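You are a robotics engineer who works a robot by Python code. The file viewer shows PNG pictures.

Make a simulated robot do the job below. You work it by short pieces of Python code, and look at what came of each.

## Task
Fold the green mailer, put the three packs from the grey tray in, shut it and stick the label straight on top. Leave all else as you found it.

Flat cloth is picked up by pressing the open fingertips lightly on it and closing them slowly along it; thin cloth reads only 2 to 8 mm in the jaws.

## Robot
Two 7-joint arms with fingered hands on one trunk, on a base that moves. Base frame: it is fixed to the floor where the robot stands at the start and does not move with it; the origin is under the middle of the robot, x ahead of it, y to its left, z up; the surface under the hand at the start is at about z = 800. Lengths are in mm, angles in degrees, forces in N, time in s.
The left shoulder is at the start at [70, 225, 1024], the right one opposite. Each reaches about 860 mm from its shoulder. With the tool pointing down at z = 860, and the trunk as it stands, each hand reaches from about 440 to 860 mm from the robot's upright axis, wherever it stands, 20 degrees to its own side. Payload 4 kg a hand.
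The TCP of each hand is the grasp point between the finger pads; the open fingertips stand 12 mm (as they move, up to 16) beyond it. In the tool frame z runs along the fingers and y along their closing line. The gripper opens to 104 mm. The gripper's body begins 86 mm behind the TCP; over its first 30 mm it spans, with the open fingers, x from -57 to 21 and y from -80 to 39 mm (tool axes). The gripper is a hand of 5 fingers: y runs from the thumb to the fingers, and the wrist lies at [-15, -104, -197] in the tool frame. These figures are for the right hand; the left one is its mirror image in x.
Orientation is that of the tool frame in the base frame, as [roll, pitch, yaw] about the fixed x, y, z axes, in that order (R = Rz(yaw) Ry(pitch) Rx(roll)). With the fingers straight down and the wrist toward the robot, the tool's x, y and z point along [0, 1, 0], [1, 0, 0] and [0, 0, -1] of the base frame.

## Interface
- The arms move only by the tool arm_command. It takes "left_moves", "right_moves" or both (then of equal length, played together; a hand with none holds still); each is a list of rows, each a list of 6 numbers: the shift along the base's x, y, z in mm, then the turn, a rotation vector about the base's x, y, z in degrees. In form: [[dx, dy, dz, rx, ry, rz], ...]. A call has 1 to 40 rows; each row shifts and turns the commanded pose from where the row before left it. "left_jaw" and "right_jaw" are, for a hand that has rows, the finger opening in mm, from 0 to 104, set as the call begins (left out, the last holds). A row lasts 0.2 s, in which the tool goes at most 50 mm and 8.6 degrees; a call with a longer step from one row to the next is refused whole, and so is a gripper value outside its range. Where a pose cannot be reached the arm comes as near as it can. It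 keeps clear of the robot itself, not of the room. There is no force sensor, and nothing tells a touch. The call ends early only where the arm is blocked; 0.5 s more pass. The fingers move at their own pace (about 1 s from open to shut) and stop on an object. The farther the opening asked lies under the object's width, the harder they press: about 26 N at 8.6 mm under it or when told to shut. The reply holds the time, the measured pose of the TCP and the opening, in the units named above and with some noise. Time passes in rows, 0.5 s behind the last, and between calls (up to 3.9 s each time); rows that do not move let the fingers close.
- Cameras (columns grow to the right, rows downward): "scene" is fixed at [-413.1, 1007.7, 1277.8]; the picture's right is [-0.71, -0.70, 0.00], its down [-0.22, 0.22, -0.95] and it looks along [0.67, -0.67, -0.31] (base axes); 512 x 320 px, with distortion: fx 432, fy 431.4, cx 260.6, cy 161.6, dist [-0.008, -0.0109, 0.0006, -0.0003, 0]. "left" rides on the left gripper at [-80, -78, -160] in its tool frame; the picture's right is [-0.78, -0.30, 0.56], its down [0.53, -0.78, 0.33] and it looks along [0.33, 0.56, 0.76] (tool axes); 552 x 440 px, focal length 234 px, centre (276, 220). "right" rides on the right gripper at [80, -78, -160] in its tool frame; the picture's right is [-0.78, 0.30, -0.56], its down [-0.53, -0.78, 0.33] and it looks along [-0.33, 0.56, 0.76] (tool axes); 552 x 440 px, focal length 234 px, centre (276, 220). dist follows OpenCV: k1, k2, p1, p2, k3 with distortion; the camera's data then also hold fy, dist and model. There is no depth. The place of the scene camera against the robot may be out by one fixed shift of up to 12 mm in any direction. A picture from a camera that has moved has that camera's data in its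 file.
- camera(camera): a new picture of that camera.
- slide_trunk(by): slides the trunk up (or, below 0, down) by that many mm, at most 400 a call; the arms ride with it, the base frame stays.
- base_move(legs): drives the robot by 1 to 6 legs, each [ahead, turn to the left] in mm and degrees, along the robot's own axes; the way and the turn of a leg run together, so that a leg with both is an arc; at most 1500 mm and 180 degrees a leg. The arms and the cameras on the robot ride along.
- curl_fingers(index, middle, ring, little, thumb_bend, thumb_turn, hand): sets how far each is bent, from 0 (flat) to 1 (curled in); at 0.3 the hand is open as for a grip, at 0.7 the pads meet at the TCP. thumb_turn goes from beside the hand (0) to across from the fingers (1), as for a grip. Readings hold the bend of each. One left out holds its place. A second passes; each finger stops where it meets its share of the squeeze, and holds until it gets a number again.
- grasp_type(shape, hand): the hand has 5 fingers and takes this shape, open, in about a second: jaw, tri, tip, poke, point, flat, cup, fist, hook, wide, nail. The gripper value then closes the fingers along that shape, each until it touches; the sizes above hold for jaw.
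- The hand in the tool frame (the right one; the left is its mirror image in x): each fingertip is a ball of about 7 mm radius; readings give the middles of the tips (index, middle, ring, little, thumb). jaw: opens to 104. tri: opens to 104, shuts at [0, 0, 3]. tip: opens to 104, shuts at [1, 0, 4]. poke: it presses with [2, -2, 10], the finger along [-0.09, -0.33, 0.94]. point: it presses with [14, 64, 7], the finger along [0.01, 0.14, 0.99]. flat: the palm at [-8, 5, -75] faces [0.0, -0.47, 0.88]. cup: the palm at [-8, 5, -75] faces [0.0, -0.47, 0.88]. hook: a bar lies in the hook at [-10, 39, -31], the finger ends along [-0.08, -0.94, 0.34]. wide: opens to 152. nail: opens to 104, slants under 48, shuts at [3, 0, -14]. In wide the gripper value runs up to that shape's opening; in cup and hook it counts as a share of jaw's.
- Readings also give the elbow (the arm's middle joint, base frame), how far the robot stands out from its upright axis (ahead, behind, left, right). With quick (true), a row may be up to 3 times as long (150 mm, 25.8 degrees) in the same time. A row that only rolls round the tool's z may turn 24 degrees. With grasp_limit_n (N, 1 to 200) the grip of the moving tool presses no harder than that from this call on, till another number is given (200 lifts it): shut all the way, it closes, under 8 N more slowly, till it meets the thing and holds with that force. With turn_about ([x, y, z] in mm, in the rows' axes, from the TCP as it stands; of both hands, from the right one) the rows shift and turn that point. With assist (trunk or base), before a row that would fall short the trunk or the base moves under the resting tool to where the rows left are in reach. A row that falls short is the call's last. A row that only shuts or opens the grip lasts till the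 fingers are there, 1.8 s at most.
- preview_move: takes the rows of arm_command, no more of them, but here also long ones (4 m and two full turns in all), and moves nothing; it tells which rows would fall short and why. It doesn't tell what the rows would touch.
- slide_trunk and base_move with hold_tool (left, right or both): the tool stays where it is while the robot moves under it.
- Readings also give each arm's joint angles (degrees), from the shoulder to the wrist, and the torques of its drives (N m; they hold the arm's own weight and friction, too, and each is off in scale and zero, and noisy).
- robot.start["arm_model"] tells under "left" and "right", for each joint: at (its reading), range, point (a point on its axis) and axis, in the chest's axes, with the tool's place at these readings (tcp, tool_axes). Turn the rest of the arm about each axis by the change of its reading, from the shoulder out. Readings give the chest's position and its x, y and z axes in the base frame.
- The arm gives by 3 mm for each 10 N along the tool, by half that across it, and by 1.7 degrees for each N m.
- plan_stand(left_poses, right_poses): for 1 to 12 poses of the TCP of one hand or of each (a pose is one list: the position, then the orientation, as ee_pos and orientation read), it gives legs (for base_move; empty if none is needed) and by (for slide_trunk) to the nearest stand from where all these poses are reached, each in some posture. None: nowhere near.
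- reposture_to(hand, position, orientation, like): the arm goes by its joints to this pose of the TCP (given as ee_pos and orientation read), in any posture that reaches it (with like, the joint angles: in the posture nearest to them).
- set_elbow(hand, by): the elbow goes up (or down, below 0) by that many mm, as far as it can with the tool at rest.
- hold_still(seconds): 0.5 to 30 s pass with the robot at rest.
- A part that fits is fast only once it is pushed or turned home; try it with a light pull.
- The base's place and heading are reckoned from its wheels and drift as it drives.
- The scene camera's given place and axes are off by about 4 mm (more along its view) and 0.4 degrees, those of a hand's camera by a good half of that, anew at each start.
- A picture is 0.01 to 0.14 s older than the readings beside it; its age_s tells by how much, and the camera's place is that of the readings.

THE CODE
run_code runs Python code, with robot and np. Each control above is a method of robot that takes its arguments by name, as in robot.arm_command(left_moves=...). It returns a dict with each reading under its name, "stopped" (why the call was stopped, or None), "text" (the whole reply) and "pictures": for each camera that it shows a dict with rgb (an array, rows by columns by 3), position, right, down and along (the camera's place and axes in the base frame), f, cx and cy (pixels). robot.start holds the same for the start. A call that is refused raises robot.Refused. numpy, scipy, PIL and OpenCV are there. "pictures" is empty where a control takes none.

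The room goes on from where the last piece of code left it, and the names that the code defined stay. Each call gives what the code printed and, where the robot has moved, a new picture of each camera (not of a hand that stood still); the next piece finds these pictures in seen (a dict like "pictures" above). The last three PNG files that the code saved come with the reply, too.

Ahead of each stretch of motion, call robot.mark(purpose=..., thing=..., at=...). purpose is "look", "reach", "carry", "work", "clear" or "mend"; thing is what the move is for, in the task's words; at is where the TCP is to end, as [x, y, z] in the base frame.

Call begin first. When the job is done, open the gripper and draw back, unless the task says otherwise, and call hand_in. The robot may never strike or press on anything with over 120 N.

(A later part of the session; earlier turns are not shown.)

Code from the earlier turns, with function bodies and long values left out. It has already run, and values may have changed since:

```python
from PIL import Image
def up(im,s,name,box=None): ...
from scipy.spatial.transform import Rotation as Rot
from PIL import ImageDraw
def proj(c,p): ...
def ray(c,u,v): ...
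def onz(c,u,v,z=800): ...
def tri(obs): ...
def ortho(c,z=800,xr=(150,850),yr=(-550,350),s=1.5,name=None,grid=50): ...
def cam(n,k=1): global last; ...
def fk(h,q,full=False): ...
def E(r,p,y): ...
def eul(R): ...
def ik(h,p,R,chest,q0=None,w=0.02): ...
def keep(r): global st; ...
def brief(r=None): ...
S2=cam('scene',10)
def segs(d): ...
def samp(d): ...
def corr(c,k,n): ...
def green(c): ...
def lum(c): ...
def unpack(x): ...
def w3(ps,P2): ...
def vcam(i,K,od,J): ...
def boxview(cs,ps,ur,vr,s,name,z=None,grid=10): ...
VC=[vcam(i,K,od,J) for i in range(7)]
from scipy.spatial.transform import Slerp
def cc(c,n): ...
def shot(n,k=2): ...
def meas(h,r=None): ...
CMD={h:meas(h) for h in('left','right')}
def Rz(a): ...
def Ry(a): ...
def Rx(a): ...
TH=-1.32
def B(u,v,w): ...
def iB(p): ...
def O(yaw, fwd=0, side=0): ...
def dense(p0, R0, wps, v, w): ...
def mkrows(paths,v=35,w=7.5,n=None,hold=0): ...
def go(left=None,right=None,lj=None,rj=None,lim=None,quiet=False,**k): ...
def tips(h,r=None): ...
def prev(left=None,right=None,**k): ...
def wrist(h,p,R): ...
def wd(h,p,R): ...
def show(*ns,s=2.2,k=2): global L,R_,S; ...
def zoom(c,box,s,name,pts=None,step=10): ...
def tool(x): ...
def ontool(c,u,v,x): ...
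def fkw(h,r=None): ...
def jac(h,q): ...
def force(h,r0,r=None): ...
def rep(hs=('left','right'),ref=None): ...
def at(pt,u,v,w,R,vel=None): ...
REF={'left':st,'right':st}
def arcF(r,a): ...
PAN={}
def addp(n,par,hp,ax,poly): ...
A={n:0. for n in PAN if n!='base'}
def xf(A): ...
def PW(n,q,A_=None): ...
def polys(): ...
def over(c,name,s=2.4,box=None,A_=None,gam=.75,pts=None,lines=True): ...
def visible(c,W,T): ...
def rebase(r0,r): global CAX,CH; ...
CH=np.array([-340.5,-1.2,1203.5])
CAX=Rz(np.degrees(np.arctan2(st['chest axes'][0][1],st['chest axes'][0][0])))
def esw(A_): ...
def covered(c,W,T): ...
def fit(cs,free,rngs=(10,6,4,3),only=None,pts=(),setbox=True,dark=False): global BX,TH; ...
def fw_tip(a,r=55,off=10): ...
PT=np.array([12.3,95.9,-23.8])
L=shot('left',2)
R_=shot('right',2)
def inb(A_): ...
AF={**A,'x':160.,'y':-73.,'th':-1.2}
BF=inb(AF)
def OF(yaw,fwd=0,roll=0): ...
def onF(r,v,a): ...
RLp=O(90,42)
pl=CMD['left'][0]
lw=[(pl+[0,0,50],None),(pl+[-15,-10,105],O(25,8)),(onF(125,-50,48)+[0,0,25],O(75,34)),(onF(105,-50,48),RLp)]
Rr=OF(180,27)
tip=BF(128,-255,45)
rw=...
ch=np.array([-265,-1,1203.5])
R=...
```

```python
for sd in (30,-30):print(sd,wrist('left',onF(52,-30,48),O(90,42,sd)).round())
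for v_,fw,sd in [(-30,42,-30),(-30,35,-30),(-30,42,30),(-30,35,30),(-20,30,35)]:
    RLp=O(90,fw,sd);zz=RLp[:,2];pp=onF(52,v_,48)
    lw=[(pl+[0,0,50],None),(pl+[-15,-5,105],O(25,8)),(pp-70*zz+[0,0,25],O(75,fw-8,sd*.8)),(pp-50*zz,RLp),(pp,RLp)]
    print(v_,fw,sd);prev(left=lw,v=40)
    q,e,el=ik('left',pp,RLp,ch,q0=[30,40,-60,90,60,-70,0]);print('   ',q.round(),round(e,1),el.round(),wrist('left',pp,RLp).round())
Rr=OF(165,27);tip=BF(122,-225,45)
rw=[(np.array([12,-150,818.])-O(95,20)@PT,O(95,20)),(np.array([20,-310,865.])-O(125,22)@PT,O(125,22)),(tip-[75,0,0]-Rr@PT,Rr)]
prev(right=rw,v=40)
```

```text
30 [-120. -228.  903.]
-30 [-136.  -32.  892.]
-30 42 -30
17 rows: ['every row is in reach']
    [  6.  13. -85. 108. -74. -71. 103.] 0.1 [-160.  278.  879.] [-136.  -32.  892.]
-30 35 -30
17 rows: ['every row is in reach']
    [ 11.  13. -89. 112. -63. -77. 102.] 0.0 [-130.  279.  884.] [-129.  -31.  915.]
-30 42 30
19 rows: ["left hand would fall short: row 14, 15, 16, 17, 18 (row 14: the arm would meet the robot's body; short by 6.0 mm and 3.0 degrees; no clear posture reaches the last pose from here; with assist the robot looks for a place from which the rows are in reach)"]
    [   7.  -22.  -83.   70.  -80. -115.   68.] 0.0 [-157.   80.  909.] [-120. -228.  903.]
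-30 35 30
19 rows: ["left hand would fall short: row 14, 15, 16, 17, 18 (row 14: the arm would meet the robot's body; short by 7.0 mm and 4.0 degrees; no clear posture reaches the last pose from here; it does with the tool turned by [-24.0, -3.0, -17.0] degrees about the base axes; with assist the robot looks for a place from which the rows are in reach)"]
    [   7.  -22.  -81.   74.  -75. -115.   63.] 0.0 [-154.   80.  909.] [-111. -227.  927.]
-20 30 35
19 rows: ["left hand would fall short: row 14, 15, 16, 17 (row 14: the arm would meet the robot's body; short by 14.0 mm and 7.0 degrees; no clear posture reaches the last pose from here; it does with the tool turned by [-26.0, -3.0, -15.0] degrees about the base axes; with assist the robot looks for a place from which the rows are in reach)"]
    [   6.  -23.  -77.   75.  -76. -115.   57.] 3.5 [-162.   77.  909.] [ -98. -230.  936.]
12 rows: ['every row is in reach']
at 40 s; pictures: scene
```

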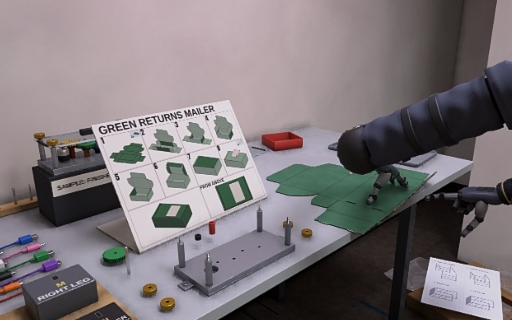

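```python
RLp=O(90,38,-28);pp=onF(50,-35,48);dw=Rz(TH)@np.array([np.cos(np.radians(48)),0,-np.sin(np.radians(48))])
lw=[(pl+[0,0,55],None),(pl+[-15,-5,105],O(25,8)),(pp-70*dw+[0,8,25],O(75,30,-22)),(pp-45*dw+[0,4,0],RLp)]
Rr=OF(165,27);tip=BF(122,-235,50)
rw=[(np.array([12,-150,818.])-O(95,20)@PT,O(95,20)),(np.array([20,-310,865.])-O(125,22)@PT,O(125,22)),(tip-[65,0,0]-Rr@PT,Rr)]
robot.mark(purpose='reach',thing='green mailer front wall',at=pp.tolist())
go(left=lw,right=rw,v=40,lj=36)
keep(robot.grasp_type(shape='flat',hand='right'))
def drive(d,turn=0,hold=None):
    global CH,CAX
    r0=st;old=dict(CMD);kw={'hold_tool':hold} if hold else {}
    keep(robot.base_move(legs=[[d,turn]],**kw));print('drive',st['stopped'],st['robot x, y, heading'],st['chest position'])
    resync()
def resync(hs=('left','right')):
    global CH,CAX
    CAX=np.array(st['chest axes']).T;U,_,V=np.linalg.svd(CAX);CAX=U@V
    est=[np.array(st['chest position'])]+[meas(h)[0]-CAX@fk(h,st[h+'_joint angles'])[0] for h in CMD]
    CH=np.mean(est,0)
    for h in hs:CMD[h]=((meas(h)[0]+fkw(h)[0])/2,meas(h)[1])
drive(65,hold='left')
print(st['right_fingertips'],st['right_bend'],st['left_fingertips'])
L=shot('left',2);R_=shot('right',2)
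fit([L,R_],'x y th F',dark=True);rep();over(L,'l.png',2);over(R_,'r.png',2)
```

```text
!!! stopped in row 15 (right hand): the arm was blocked; the commanded pose is now the measured one time_s: 45.3
left_ee_pos: [30.0, -121.6, 880.5]
left_orientation: [139.2, 21.4, 79.3]
left_finger_gap: 36.9
left_shape: wide
left_bend: [0.56, 0.56, 0.56, 0.56, 0.55, 1.0]
left_fingertips: [[-6.4, 25.4, 4.3], [11.1, 25.2, 4.8], [28.1, 25.9, -0.1], [42.0, 26.3, -12.3], [0.0, -25.7, 2.3]]
left_joint angles: [15.3, 10.6, -83.1, 114.2, -56.9, -76.5, 93.4]
left_joint torques: [6.21, -5.27, 1.88, 5.79, -1.15, 0.26, -0.09]
left_elbow: [-177.8, 263.6, 888.0]
right_ee_pos: [162.1, -384.3, 791.5]
right_or
l t 45.3 tcp [-140.   -29.8   77. ] err [-5.6  0.5  7.9] fkerr [-2.   1.3  5.9] [ 0.4  0.6 -0.5] gap 36.9 idx [-119.5  -37.8   91.8] th [-159.2  -30.6   59.7] 
    tool idx [-6.4, 25.4, 4.3] th [0.0, -25.7, 2.3] q [ 15.  11. -83. 114. -57. -76.  93.] F [-28.8  14.7  12.2]
r t 45.3 tcp [ -44.  -307.8  -12. ] err [-40.9   1.3   2.7] fkerr [-36.3   2.4   0.1] [-0.2  4.8 -1.3] gap 122.1 idx [ -16.8 -236.4   53.1] th [-121.7 -309.6    1.5] 
    tool idx [10.9, 96.4, -25.6] th [70.3, -28.0, -22.2] q [ 30.  48. -28.  48. -60.  84.  81.] F [31.1 -5.6  3.8]
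drive None [-274.2, -1.0, -0.6] [-274.3, -2.5, 1202.6]
[[10.9, 96.4, -25.6], [-10.4, 105.7, -18.8], [-32.1, 98.5, -23.4], [-55.0, 74.6, -36.8], [40.0, 55.8, -47.2]] [0.0, 0.0, 0.0, 0.0, 0.71, 0.0] [[-6.4, 25.4, 4.3], [11.1, 25.2, 4.8], [28.1, 25.9, -0.1], [42.0, 26.3, -12.3], [0.0, -25.7, 2.3]]
fit {'x': (170.0, 0.2), 'y': (-49.6, 0.3), 'th': (5.1, 0.1), 'F': (50.4, 0.4)} [151, 160] med 0.53
l t 48.3 tcp [-140.9  -59.5   74.4] err [-0.1  0.5  0.1] fkerr [ 0.1 -0.5 -0.1] [0. 0. 0.] gap 36.9 idx [-119.9  -66.8   89. ] th [-160.1  -61.    57.2] 
    tool idx [-6.4, 25.4, 4.3] th [0.0, -25.7, 2.3] q [  9.  10. -89. 117. -65. -81.  93.] F [-33.1  16.8  14.4]
r t 48.3 tcp [  39.9 -338.4  -17.5] err [ 0.4 -0.1  0.1] fkerr [-0.4  0.1 -0.1] [0. 0. 0.] gap 96.1 idx [  61.6 -266.2   48.7] th [  17.  -297.3   51.3] 
    tool idx [10.9, 96.4, -25.6] th [40.0, 55.8, -47.2] q [ 30.  47. -27.  48. -60.  82.  78.] F [ 1.6 -9.  17.3]
at 48 s; pictures: scene, right, left, l.png, r.png
```

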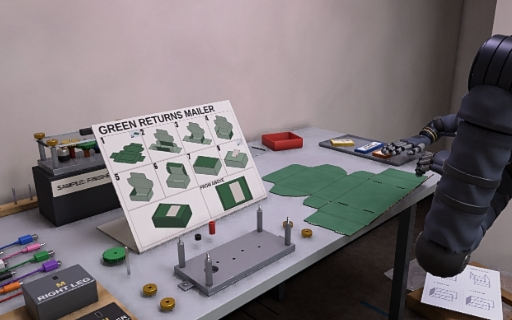

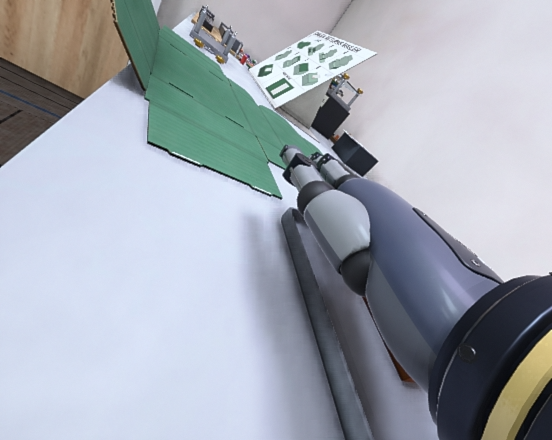

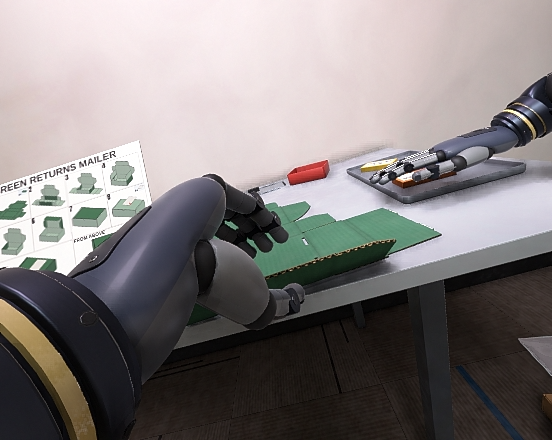

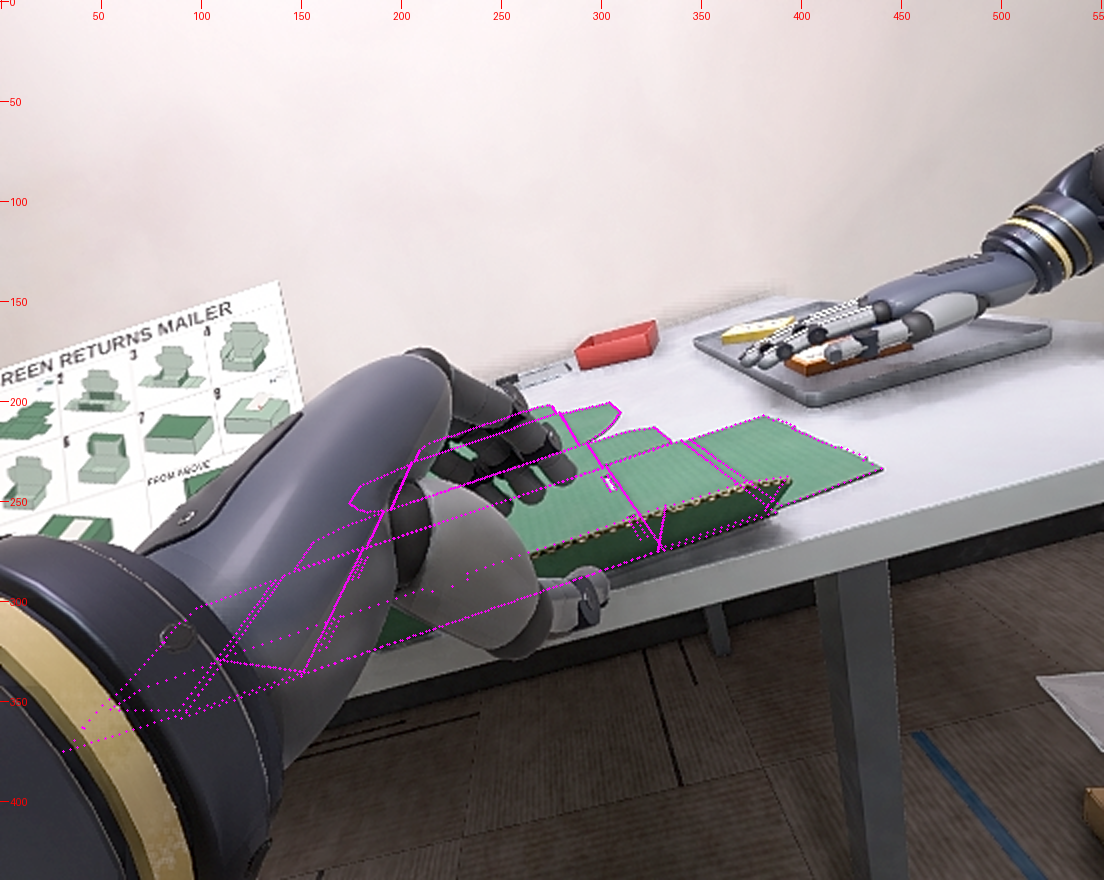

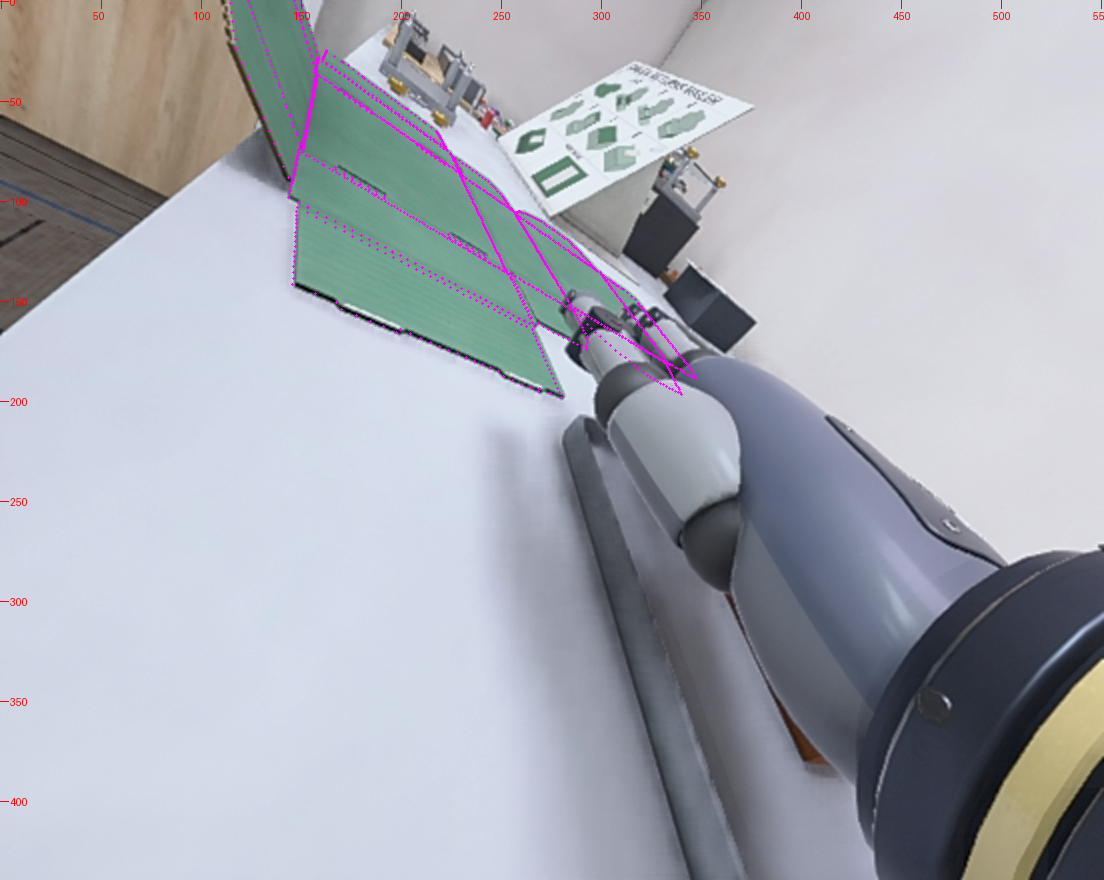

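```python
from scipy.optimize import brentq
MCP=np.array([[9,28,-79],[-10,31,-80],[-28,27,-80],[-44,17,-84.]]);FL=[(45,25.5,17.6),(49,29,18.6),(46,27,18),(37,21,17)]
CMC=np.array([8,-33,-98.])
def chain(b,t,Ls,out,k=.75):
    d=t-b;D=np.linalg.norm(d);e=d/D;o=out-(out@e)*e;o/=np.linalg.norm(o)
    def pts(a):
        ang=np.array([0,a,a*(1+k)]);return np.cumsum(np.c_[np.cos(ang),-np.sin(ang)]*np.array(Ls)[:,None],0)
    a=0 if D>=sum(Ls) else brentq(lambda a:np.linalg.norm(pts(a)[-1])-D,0,2.2) if np.linalg.norm(pts(2.2)[-1])<D else 2.2
    P_=pts(a);th=-np.arctan2(P_[-1,1],P_[-1,0]);P_=P_@np.array([[np.cos(th),np.sin(th)],[-np.sin(th),np.cos(th)]])*D/np.linalg.norm(P_[-1])
    return [b]+[b+q[0]*e+q[1]*o for q in P_]
def handsph(h,ft=None):
    ft=np.array(st[h+'_fingertips'] if ft is None else ft,float)
    m=np.array([1,1,1.]) if h=='right' else np.array([-1,1,1.]);ft=ft*m;S_=[]
    def cap(a,b,r1,r2,nm):
        n=max(2,int(np.linalg.norm(np.array(b)-a)/(.6*min(r1,r2)))+1)
        for f in np.linspace(0,1,n):S_.append((np.array(a)+f*(np.array(b)-a),r1+f*(r2-r1),nm))
    for i,nm in enumerate(['idx','mid','ring','lit']):
        d=ft[i]-MCP[i];c=chain(MCP[i],ft[i],FL[i],np.array([0,d[2],-d[1]]))
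        cap(c[0],c[1],10,9.5,nm+'1');cap(c[1],c[2],9.5,8,nm+'2');cap(c[2],c[3],8,7.3,nm+'3')
        cap(MCP[i]+[0,-8,-6],np.array([-15+(MCP[i][0]+18)*.55,-52,-122]),13,17,'palm')
    tw=np.clip((ft[4][0]-3)/35,0,1)
    c=chain(CMC,ft[4],(53,33,23),np.array([tw,-(1-tw),0.01]),k=1.2)
    cap(c[0],c[1],19,13,'th1');cap(c[1],c[2],10.5,10,'th2');cap(c[2],c[3],9,7.5,'th3')
    cap(np.array([-15,-62,-140.]),np.array([-15,-104,-197.]),36,40,'wrist')
    cap(np.array([85,-86,-171.]),np.array([30,-86,-172.]),22,14,'cam')
    return np.array([s[0] for s in S_])*m,np.array([s[1] for s in S_]),np.array([s[2] for s in S_])
def drawhand(c,h,name,s=2.4,box=None):
    over(c,name,s,box,lines=False);I=Image.open(name);Dr=ImageDraw.Draw(I);box=box or(0,0)
    C,r,nm=handsph(h);p,R=meas(h);W=C@R.T+p
    for w,rr in zip(W,r):
        uv=proj(c,w)
        if not np.isfinite(uv[0]) or abs(uv).max()>900:continue
        k=rr*c['f']/((w-c['position'])@c['along'])*s
        if k>150:continue
        x,y=(uv-box[:2]+.5)*s;Dr.ellipse([x-k,y-k,x+k,y+k],outline=(255,255,0))
    I.save(name)
drawhand(L,'right','l.png',6,(350,70,552,220));drawhand(R_,'right','r.png',2.2)
S=shot('scene',4)
a=np.concatenate([S2['rgb'][125:180,315:450],S['rgb'][125:180,315:450]]);up(a,8,'s.png')
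```

```text
at 48 s; pictures: l.png, r.png, s.png
```

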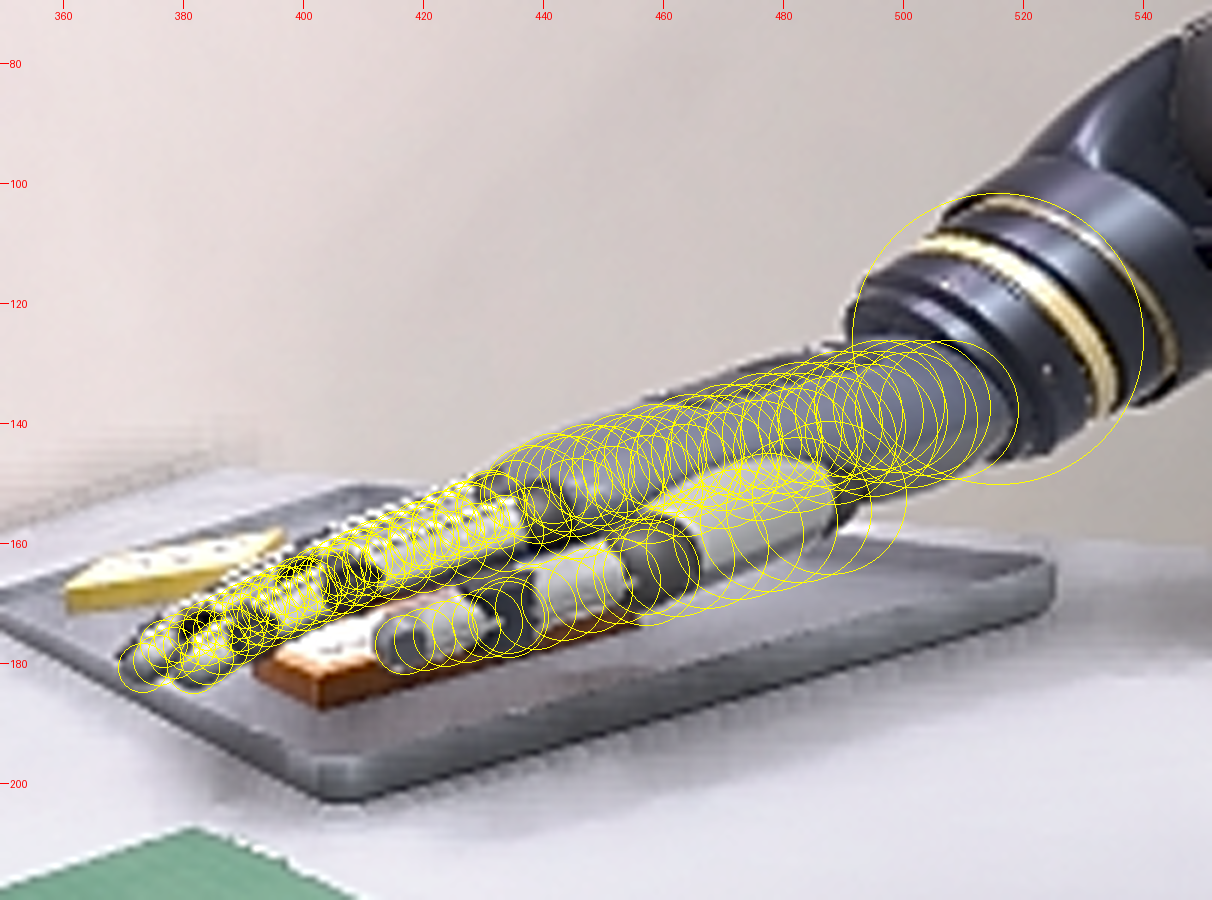

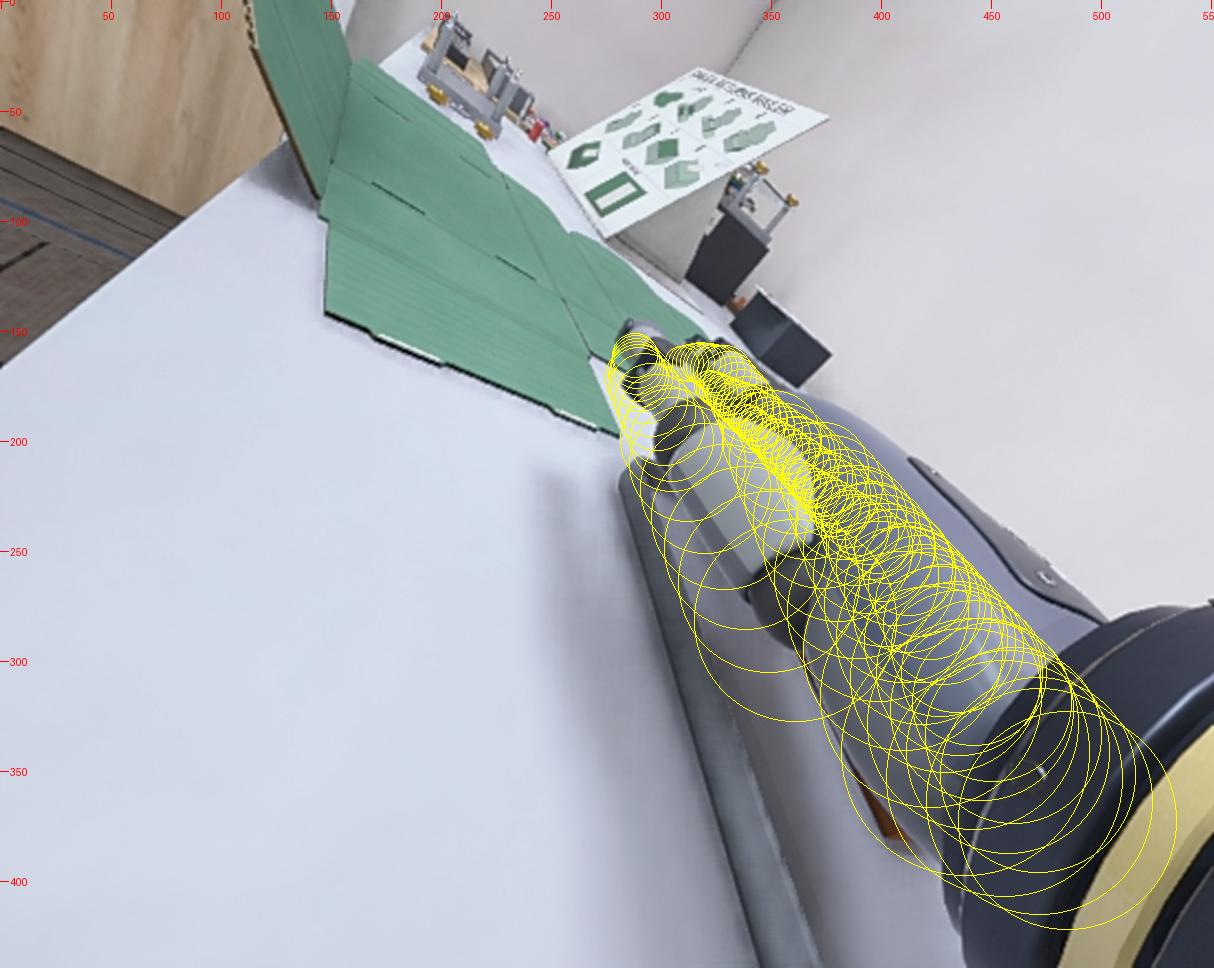

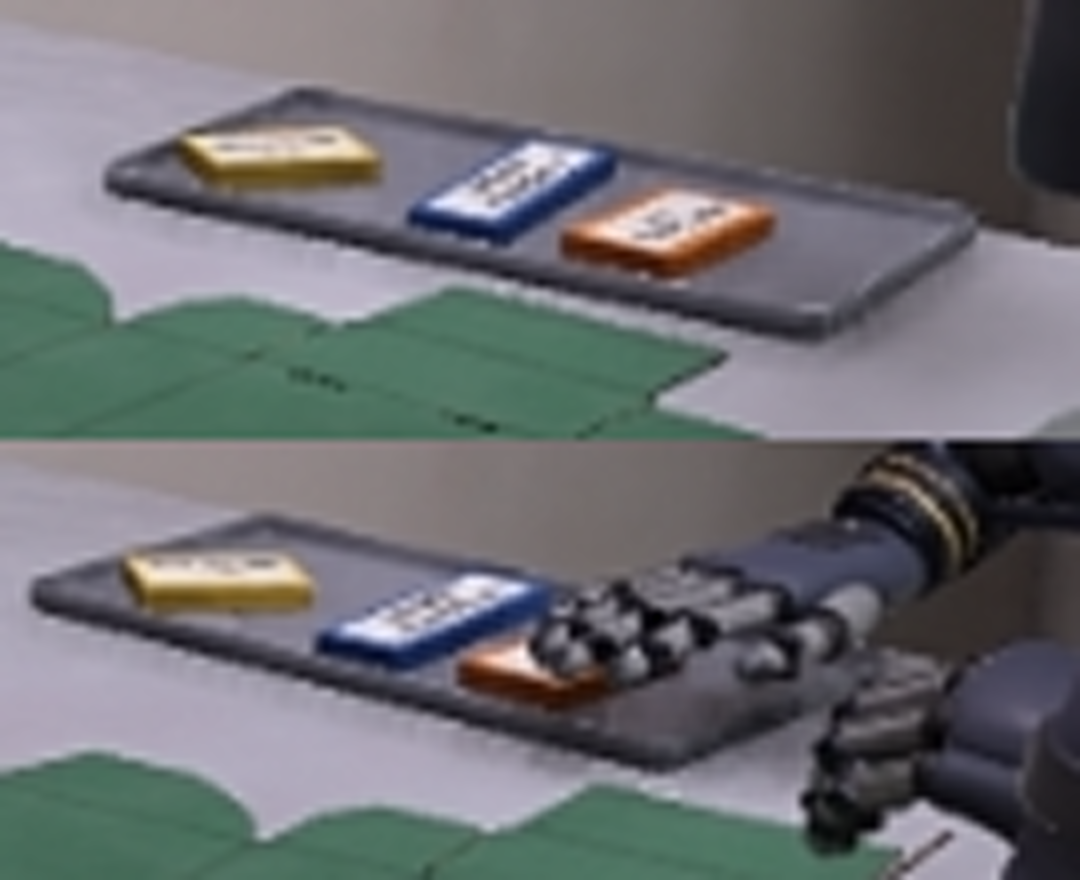

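```python
S2c=cc(S2,'scene')
def zz8(c,x,y,z):return onz(c,315+x/8-.44,125+y/8-.44,z).round(1)
for nm,a,b in [('near-left',(820,340),(665,333)),('far-left',(107,195),(33,168))]:
    print(nm,zz8(S2c,*a,801),zz8(S,*b,801))
print('far-right',zz8(S2c,305,88,815),zz8(S,265,77,815))
I1=ortho(VC[5],z=812,xr=(150,700),yr=(-680,-260),s=1.6);I2=ortho(L,z=812,xr=(150,700),yr=(-680,-260),s=1.6)
I=Image.new('RGB',(I1.width*2,I1.height));I.paste(I1,(0,0));I.paste(I2,(I1.width,0));I.save('l.png')
I1=ortho(S2c,z=812,xr=(150,700),yr=(-680,-260),s=1.6);I2=ortho(S,z=812,xr=(150,700),yr=(-680,-260),s=1.6)
I=Image.new('RGB',(I1.width*2,I1.height));I.paste(I1,(0,0));I.paste(I2,(I1.width,0));I.save('s.png')
```

```text
near-left [ 197.5 -382.4  801. ] [ 249.8 -344.8  801. ]
far-left [ 546.8 -347.   801. ] [ 601.7 -359.6  801. ]
far-right [ 561.2 -541.   815. ] [ 589.3 -545.6  815. ]
at 48 s; pictures: l.png, s.png
```

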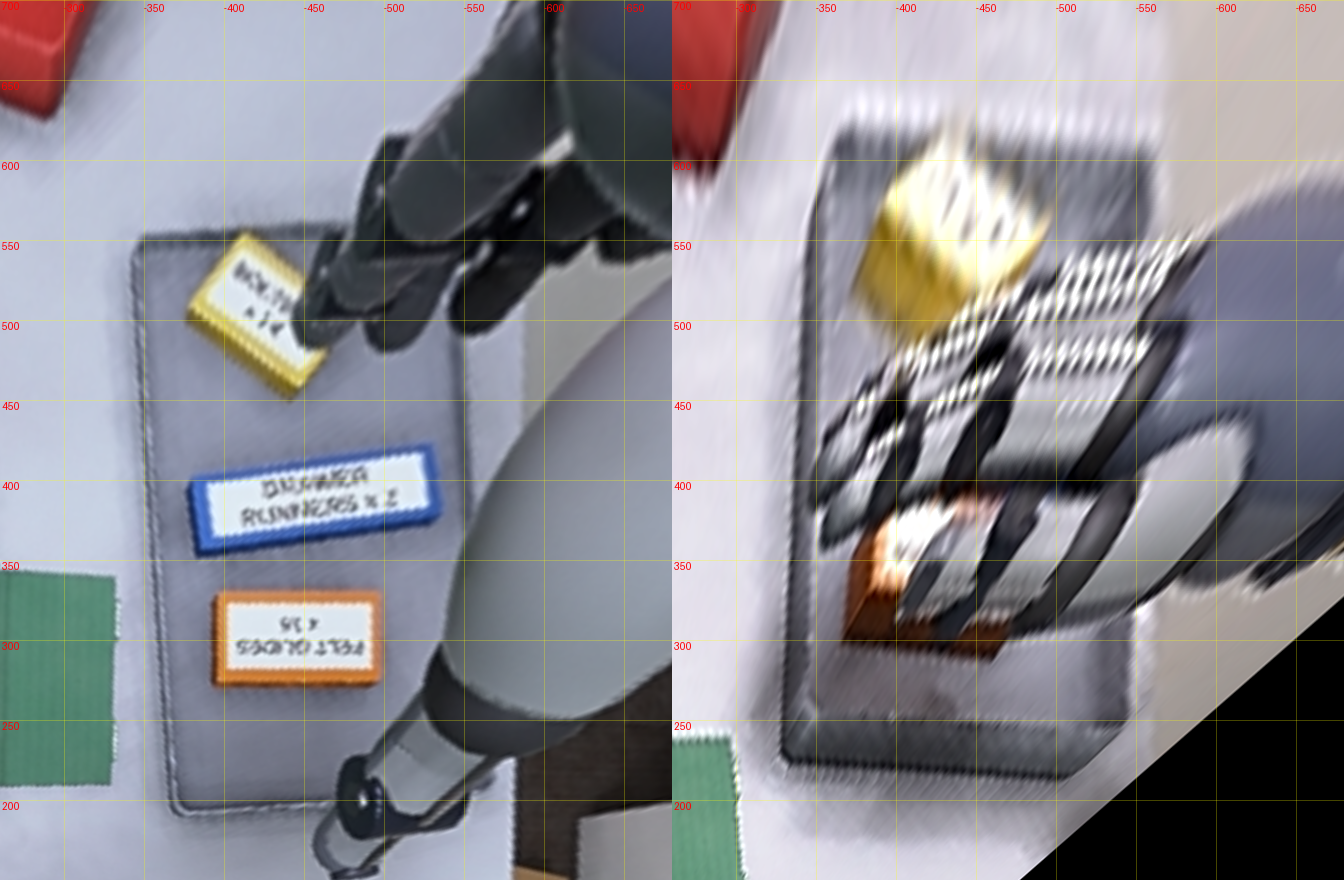

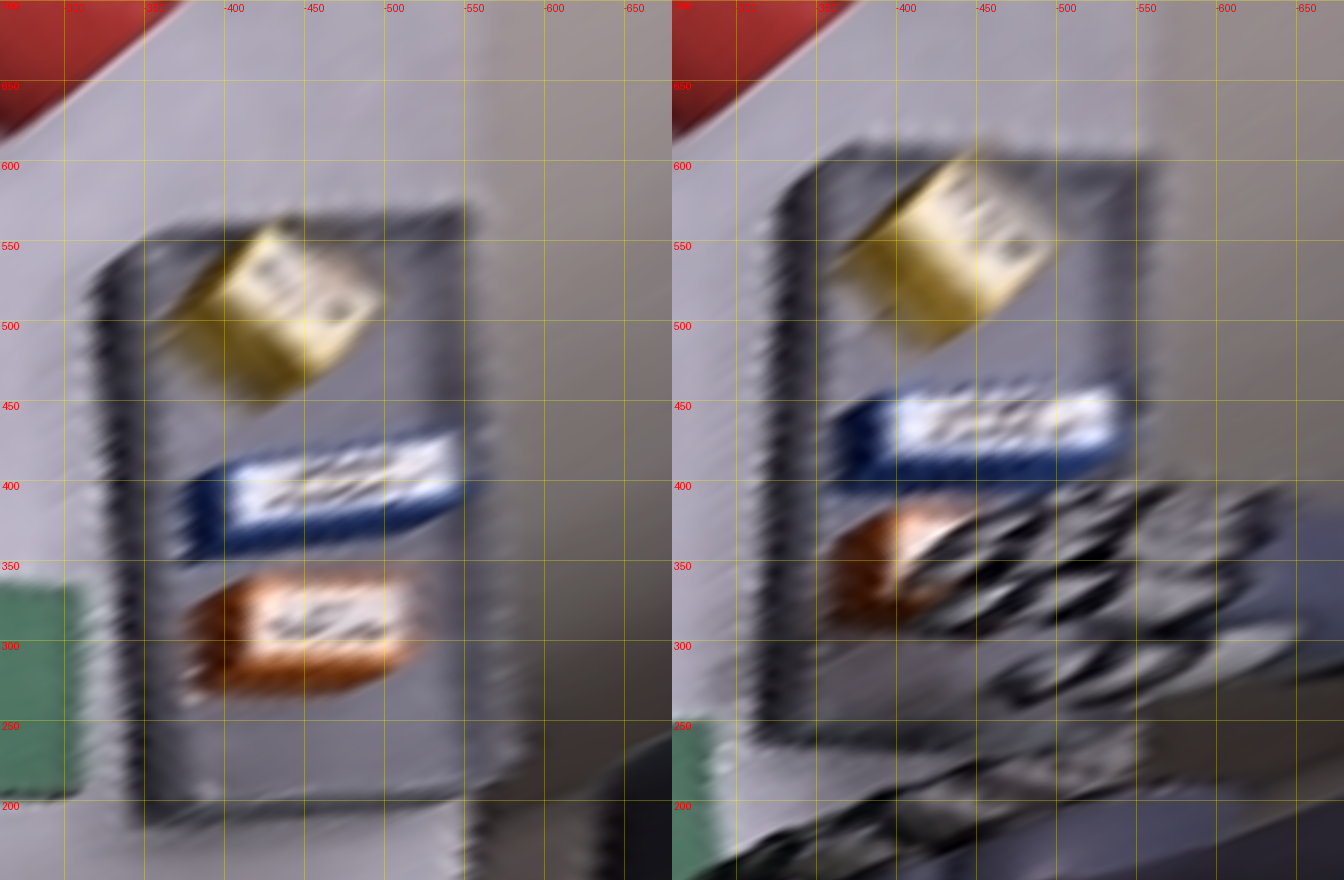

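```python
OBS={'table':([500,150,785],[413,748,16],-1.2),'tray':([423,-448,808],[187,104,8],-2.5),'packs':([455,-440,813],[150,85,13],-2.5),
     'nuts':([186,275,807],[50,17,7],0),'gear':([200,470,843],[65,155,43],0),'bin':([730,-265,825],[58,66,25],-20),'stand':([732,193,840],[58,58,42],0),'glass':([748,-40,812],[58,122,12],2)}
def dbox(W,c,hs,th):
    q=np.abs((W-np.array(c))@Rz(th))-hs;return np.linalg.norm(np.maximum(q,0),axis=1)+np.minimum(q.max(1),0)
def dcard(W):
    o=np.array([378,176,801.]);e1=np.array([-.04,1,0]);e2=np.array([.37,0,.93]);n=np.cross(e1,e2)
    q=np.c_[(W-o)@e1-210,(W-o)@e2-150,(W-o)@n];q=np.abs(q)-[210,150,3];return np.linalg.norm(np.maximum(q,0),axis=1)+np.minimum(q.max(1),0)
def dpanel(W,n,T):
    R,t=T[n];q=(W-t)@R;P_=PAN[n]['poly'][:,:2];a=P_;b=np.roll(P_,-1,0);ab=b-a
    d=q[:,None,:2]-a;f=np.clip((d*ab).sum(-1)/(ab*ab).sum(-1),0,1);dist=np.linalg.norm(d-f[...,None]*ab,axis=-1).min(1)
    y=q[:,1,None];cr=((a[:,1]>y)!=(b[:,1]>y))&(q[:,0,None]<a[:,0]+(y-a[:,1])*ab[:,0]/np.where(ab[:,1]==0,1e-9,ab[:,1]))
    dist=np.where(cr.sum(1)%2==1,0,dist);return np.sqrt(dist**2+(q[:,2]+1.5)**2)-1.5
def clear(h,p,R,A_=None,ft=None,other=None,hs=None,panels=True):
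    C,r,nm=hs or handsph(h,ft);W=C@R.T+p;out={}
    def put(k,d):d=d-r;i=d.argmin();out[k]=(round(float(d[i]),1),str(nm[i]))
    for k,o in OBS.items():put(k,dbox(W,*o))
    put('card',dcard(W))
    if panels:
        T=xf(A_ or A)
        for n in PAN:put(n,dpanel(W,n,T))
    if other is not None:
        W2,r2=other;put('hand',(np.linalg.norm(W[:,None]-W2,axis=-1)-r2).min(1))
    return out
def hw(h,pose=None,ft=None):
    C,r,_=handsph(h,ft);p,R=pose or CMD[h];return C@R.T+p,r
def near(o,th=8):return {k:v for k,v in o.items() if v[0]<th}
def chk(left=None,right=None,lf=None,rf=None,A_=None,th=8,N=30,**k):
    paths={h:p for h,p in(('left',left),('right',right)) if p};ft={'left':lf,'right':rf};po={}
    for h in CMD:
        if h in paths:
            T,Ps,Rs=dense(*CMD[h],paths[h],k.get('v',35),k.get('w',7.5));ts=np.linspace(0,T[-1],N+1)
            po[h]=list(zip(np.stack([np.interp(ts,T,Ps[:,i]) for i in range(3)],1),Slerp(T,Rot.from_matrix(np.array(Rs)))(np.clip(ts,0,T[-1])).as_matrix()))
        else:po[h]=[CMD[h]]*(N+1)
    HS={h:handsph(h,ft[h]) for h in CMD}
    for h in paths:
        o='left' if h=='right' else 'right';best={}
        for i in range(N+1):
            c=clear(h,*po[h][i],A_,hs=HS[h],other=(HS[o][0]@po[o][i][1].T+po[o][i][0],HS[o][1]))
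            for kk,v in c.items():
                if kk not in best or v[0]<best[kk][0]:best[kk]=(*v,round(i/N,2))
        print(' chk',h,{kk:v for kk,v in best.items() if v[0]<(th if kk!='hand' else 25)})
class Blocked(Exception):pass
def go(left=None,right=None,lj=None,rj=None,lim=None,quiet=False,**k):
    rows,end=mkrows({h:p for h,p in(('left',left),('right',right)) if p},**k)
    a={h+'_moves':x for h,x in rows.items()}
    if lj is not None:a['left_jaw']=lj
    if rj is not None:a['right_jaw']=rj
    if lim is not None:a['grasp_limit_n']=lim
    r=keep(robot.arm_command(**a));CMD.update(end)
    if not quiet:rep(list(rows))
    if r['stopped'] or 'short' in r['text']:
        print([l for l in r['text'].split('\n') if 'short' in l or 'stop' in l]);resync(list(rows));raise Blocked(r['stopped'])
    return r
REF.clear()
def rep(hs=('left','right')):
    for h in hs:
        p,R=meas(h);e=p-CMD[h][0];er=np.degrees(Rot.from_matrix(R@CMD[h][1].T).as_rotvec());T=iB(tips(h))
        print(h[0],'t',st['time_s'],'tcp',iB(p).round(1),'err',e.round(1),'fk',(fkw(h)[0]-CMD[h][0]).round(1),er.round(1),'gap',st[h+'_finger_gap'],'idx',T[0].round(1),'mid',T[1].round(1),'th',T[4].round(1),'q',np.round(st[h+'_joint angles']).astype(int).tolist(),('F',force(h,REF[h])) if h in REF else '')
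A['F']=49
RLp=O(90,38,-26);pp=onF(50,-50,49);dw=Rz(TH)@np.array([np.cos(np.radians(49)),0,-np.sin(np.radians(49))])
lw=[(pp-28*dw,RLp),(pp,RLp)]
chk(left=lw);prev(left=lw)
# lifted pose of the blank
def lifted(phi,x=160,y=-68,th=-1.2):
    ax=np.array([.848,-.529,0]);o=np.array([66,261,0.]);Rl=Rot.from_rotvec(-ax*np.radians(phi)).as_matrix()
    Rw=Rz(th)@Rl;t=np.array([x,y,803.5])+Rz(th)@(o-Rl@o);e=Rot.from_matrix(Rw).as_euler('xyz',degrees=True)
    return {**A,'x':t[0],'y':t[1],'z':t[2],'rx':e[0],'ry':e[1],'th':e[2]}
def carry(pose,A0,A1):
    R0,t0=xf(A0)['base'];R1,t1=xf(A1)['base'];M=R1@R0.T;return M@(pose[0]-t0)+t1,M@pose[1]
AL=lifted(14);print({k:round(AL[k],1) for k in('x','y','z','rx','ry','th')},PW('eKR',(125,-177),AL),PW('lid',(170,-100),AL))
prev(left=lw+[carry((pp,RLp),A,AL)])
```

```text
chk left {}
2 rows: ['every row is in reach']
{'x': np.float64(164.2), 'y': np.float64(-61.6), 'z': np.float64(865.5), 'rx': np.float64(-11.9), 'ry': np.float64(7.4), 'th': np.float64(-2.0)} [ 286.79006163 -239.12307429  885.80584138] [ 331.94596135 -165.29695367  864.25013136]
4 rows: ["left hand would fall short: row 4 (row 4: the arm would meet the robot's body; short by 9.0 mm and 2.0 degrees; the last pose is in reach with the trunk moved by 50.0 mm; with assist the robot looks for a place from which the rows are in reach)"]
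at 48 s; pictures: scene
```

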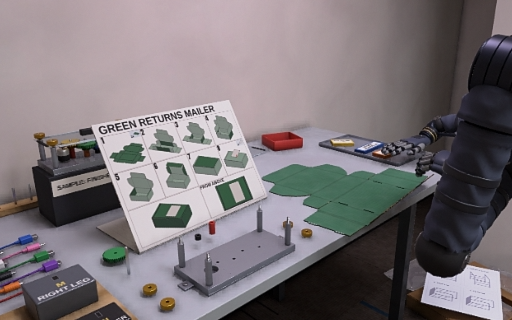

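```python
for phi,y,x in[(12,-50,165),(11,-50,165),(12,-45,170)]:
    AL=lifted(phi,x,y);print(PW('eKR',(125,-177),AL).round(),PW('lid',(170,-100),AL).round(),PW('lid',(230,-100),AL).round())
    prev(left=lw+[carry((pp,RLp),A,AL)])
AF={**A,'x':165.,'y':-50.,'th':-1.2};BF=inb(AF);AL=lifted(12,165,-50)
PT=np.array([10.9,96.2,-25.])
for yaw,fw,w in[(180,27,22),(180,22,22),(180,18,20),(175,22,20)]:
    Rr=OF(yaw,fw);print(yaw,fw,w)
    rw=[(BF(150,-215,w+14)-Rr@PT,Rr),(BF(158,-165,w+4)-Rr@PT,Rr),(BF(158,-90,w)-Rr@PT,Rr)]
    chk(right=rw,A_=AL);prev(right=rw)
```

```text
[ 290. -223.  874.] [ 336. -149.  856.] [ 395. -151.  849.]
4 rows: ['every row is in reach']
[ 290. -224.  868.] [ 335. -150.  851.] [ 395. -151.  845.]
4 rows: ['every row is in reach']
[ 295. -218.  874.] [ 341. -144.  856.] [ 400. -146.  849.]
4 rows: ['every row is in reach']
180 27 22
 chk right {'tray': (-0.4, 'th1', 0.77), 'packs': (-10.0, 'th1', 0.73)}
7 rows: ['right hand would fall short: row 2, 3 (row 2: the arm is stretched; short by 16.0 mm and 3.0 degrees; the last pose is in reach with the trunk moved by -50.0 mm; with assist the robot looks for a place from which the rows are in reach)']
180 22 22
 chk right {'packs': (2.9, 'th1', 0.73), 'flR': (5.4, 'ring1', 1.0)}
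7 rows: ['right hand would fall short: row 2, 3 (row 2: joint 4 at its end (1 is at the shoulder); short by 8.0 mm and 2.0 degrees; another posture of the arm reaches the last pose; with assist the robot looks for a place from which the rows are in reach)']
180 18 20
 chk right {'flR': (2.4, 'ring1', 1.0)}
7 rows: ['right hand would fall short: row 3 (row 3: the arm is stretched; short by 28.0 mm and 6.0 degrees; another posture of the arm reaches the last pose; with assist the robot looks for a place from which the rows are in reach)']
175 22 20
 chk right {'packs': (1.1, 'th1', 0.73)}
6 rows: ['right hand would fall short: row 2, 3 (row 2: the arm is stretched; short by 6.0 mm and 1.0 degrees; another posture of the arm reaches the last pose; with assist the robot looks for a place from which the rows are in reach)']
at 48 s; pictures: scene
```

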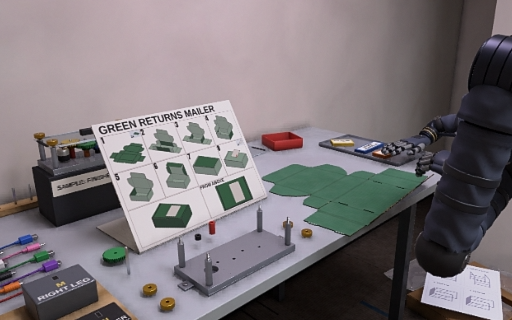

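```python
robot.mark(purpose='reach',thing='green mailer front wall',at=pp.tolist())
go(left=lw,v=20)
go(left=[CMD['left']],lj=0,n=1)
A0=dict(A);g=CMD['left']
robot.mark(purpose='work',thing='green mailer',at=carry(g,A0,AL)[0].tolist())
go(left=[carry(g,A0,lifted(6,168,-50,2)),carry(g,A0,AL)],v=15,w=3)
A.update({k:AL[k] for k in('x','y','z','rx','ry','th')})
L=shot('left',2);R_=shot('right',2)
over(L,'l.png',2);over(R_,'r.png',2)
```

```text
l t 49.2 tcp [-105.3  -50.4   38.9] err [-1.  -0.4  2.7] fk [-0.6 -1.   1.3] [0.1 0.3 0.1] gap 36.9 idx [-84.6 -58.   53.6] mid [-79.8 -42.4  47.1] th [-124.4  -51.4   21.5] q [12, 14, -86, 112, -63, -75, 99] 
l t 51.1 tcp [-105.3  -50.7   39.3] err [-1.  -0.7  3.1] fk [ 0.  -0.9  1.7] [ 0.2  0.3 -0.1] gap 0.2 idx [-102.8  -57.2   40.4] mid [-98.  -42.1  36.1] th [-111.4  -52.    31.5] q [12, 14, -86, 112, -63, -75, 98] 
l t 52.8 tcp [-104.5  -26.5  109. ] err [ 0.3 -0.3 -0. ] fk [-0.3 -0.8 -1.1] [0.1 0.2 0.1] gap 0.2 idx [-101.7  -33.2  110.1] mid [-96.9 -20.1 102.7] th [-111.3  -28.7  103. ] q [15, 22, -83, 130, -50, -72, 97]
at 53 s; pictures: scene, left, l.png, r.png
```

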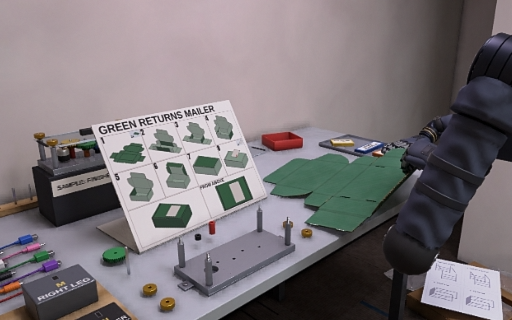

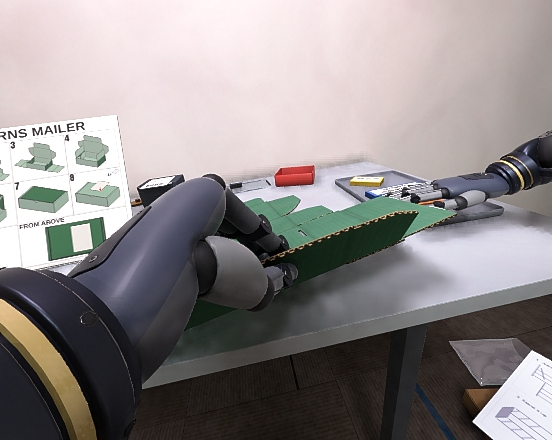

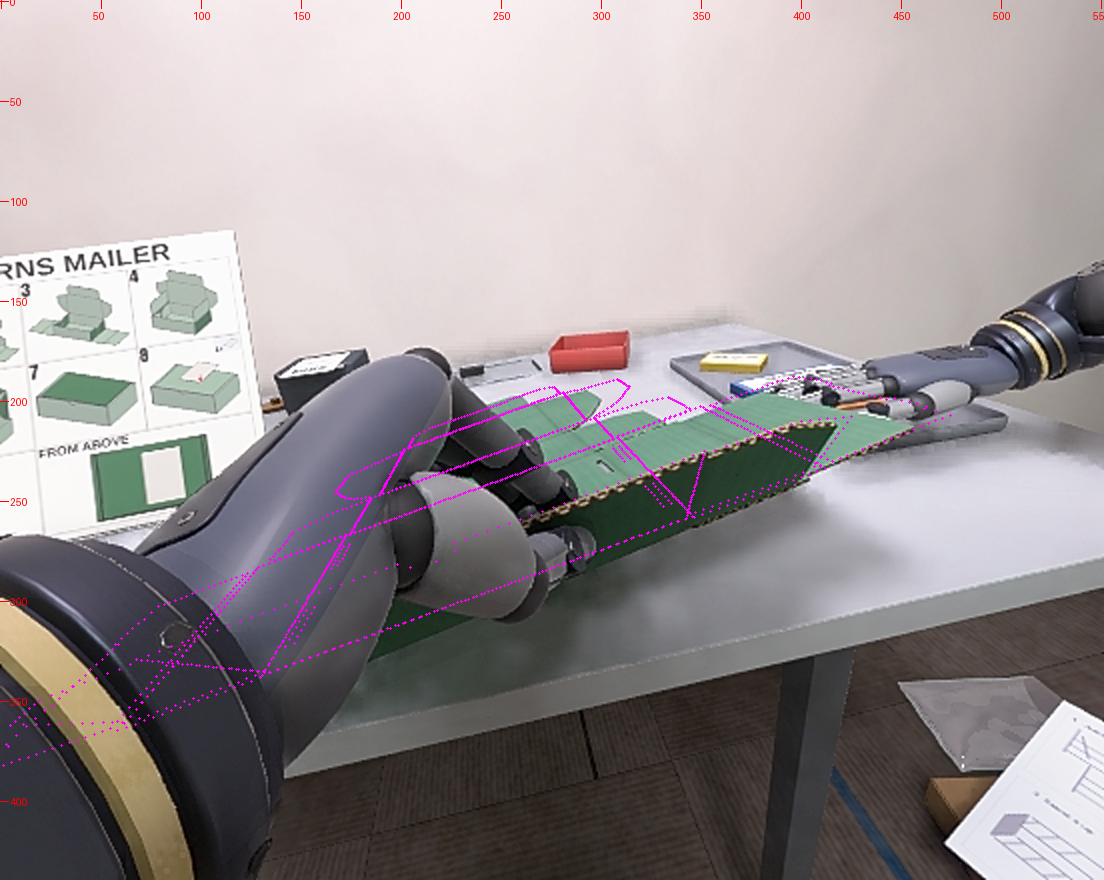

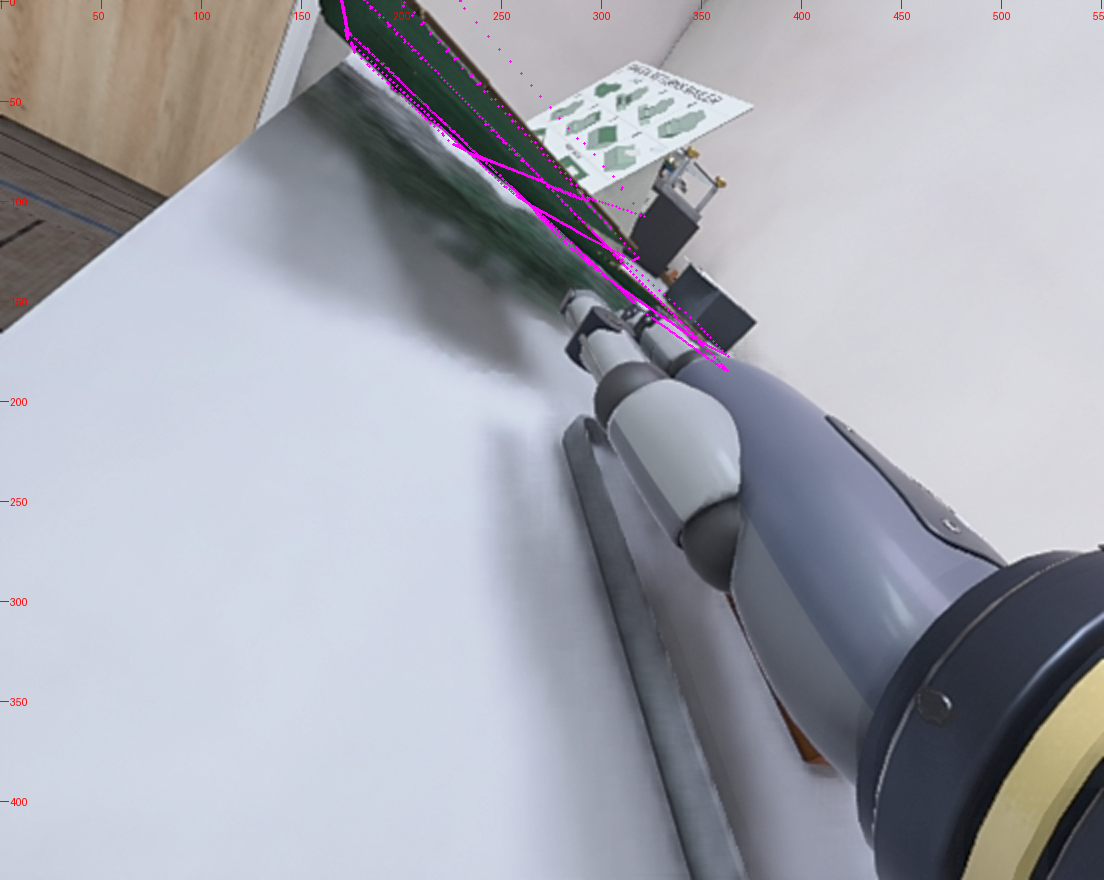

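```python
S=shot('scene',4)
A['th']+=3
fit([L,R_,S],'x y z th rx ry K oR oL F',rngs=(12,10,6,4,3),dark=True,setbox=False)
print(PW('eKR',(125,-177)).round(),PW('K',(143,-105)).round(),PW('flR',(205,-164)).round(),PW('lid',(230,-100)).round(),PW('iR',(66,-260)).round(),PW('tuck',(340,-90)).round())
over(L,'l.png',4,(200,150,500,340));over(S,'s.png',6,(240,120,450,245))
```

```text
fit {'x': (159.2, 0.4), 'y': (-36.1, 0.5), 'z': (851.2, 0.3), 'th': (4.2, 0.1), 'rx': (-7.7, 0.1), 'ry': (6.9, 0.1), 'K': (1.6, 0.2), 'oR': (1.1, 0.2), 'oL': (0.2, 0.3), 'F': (24.3, 11.8)} [137, 172, 220] med 0.45
[ 299. -201.  861.] [ 310. -129.  850.] [ 377. -182.  852.] [ 396. -117.  841.] [ 248. -287.  881.] [505. -99. 830.]
at 53 s; pictures: l.png, s.png
```

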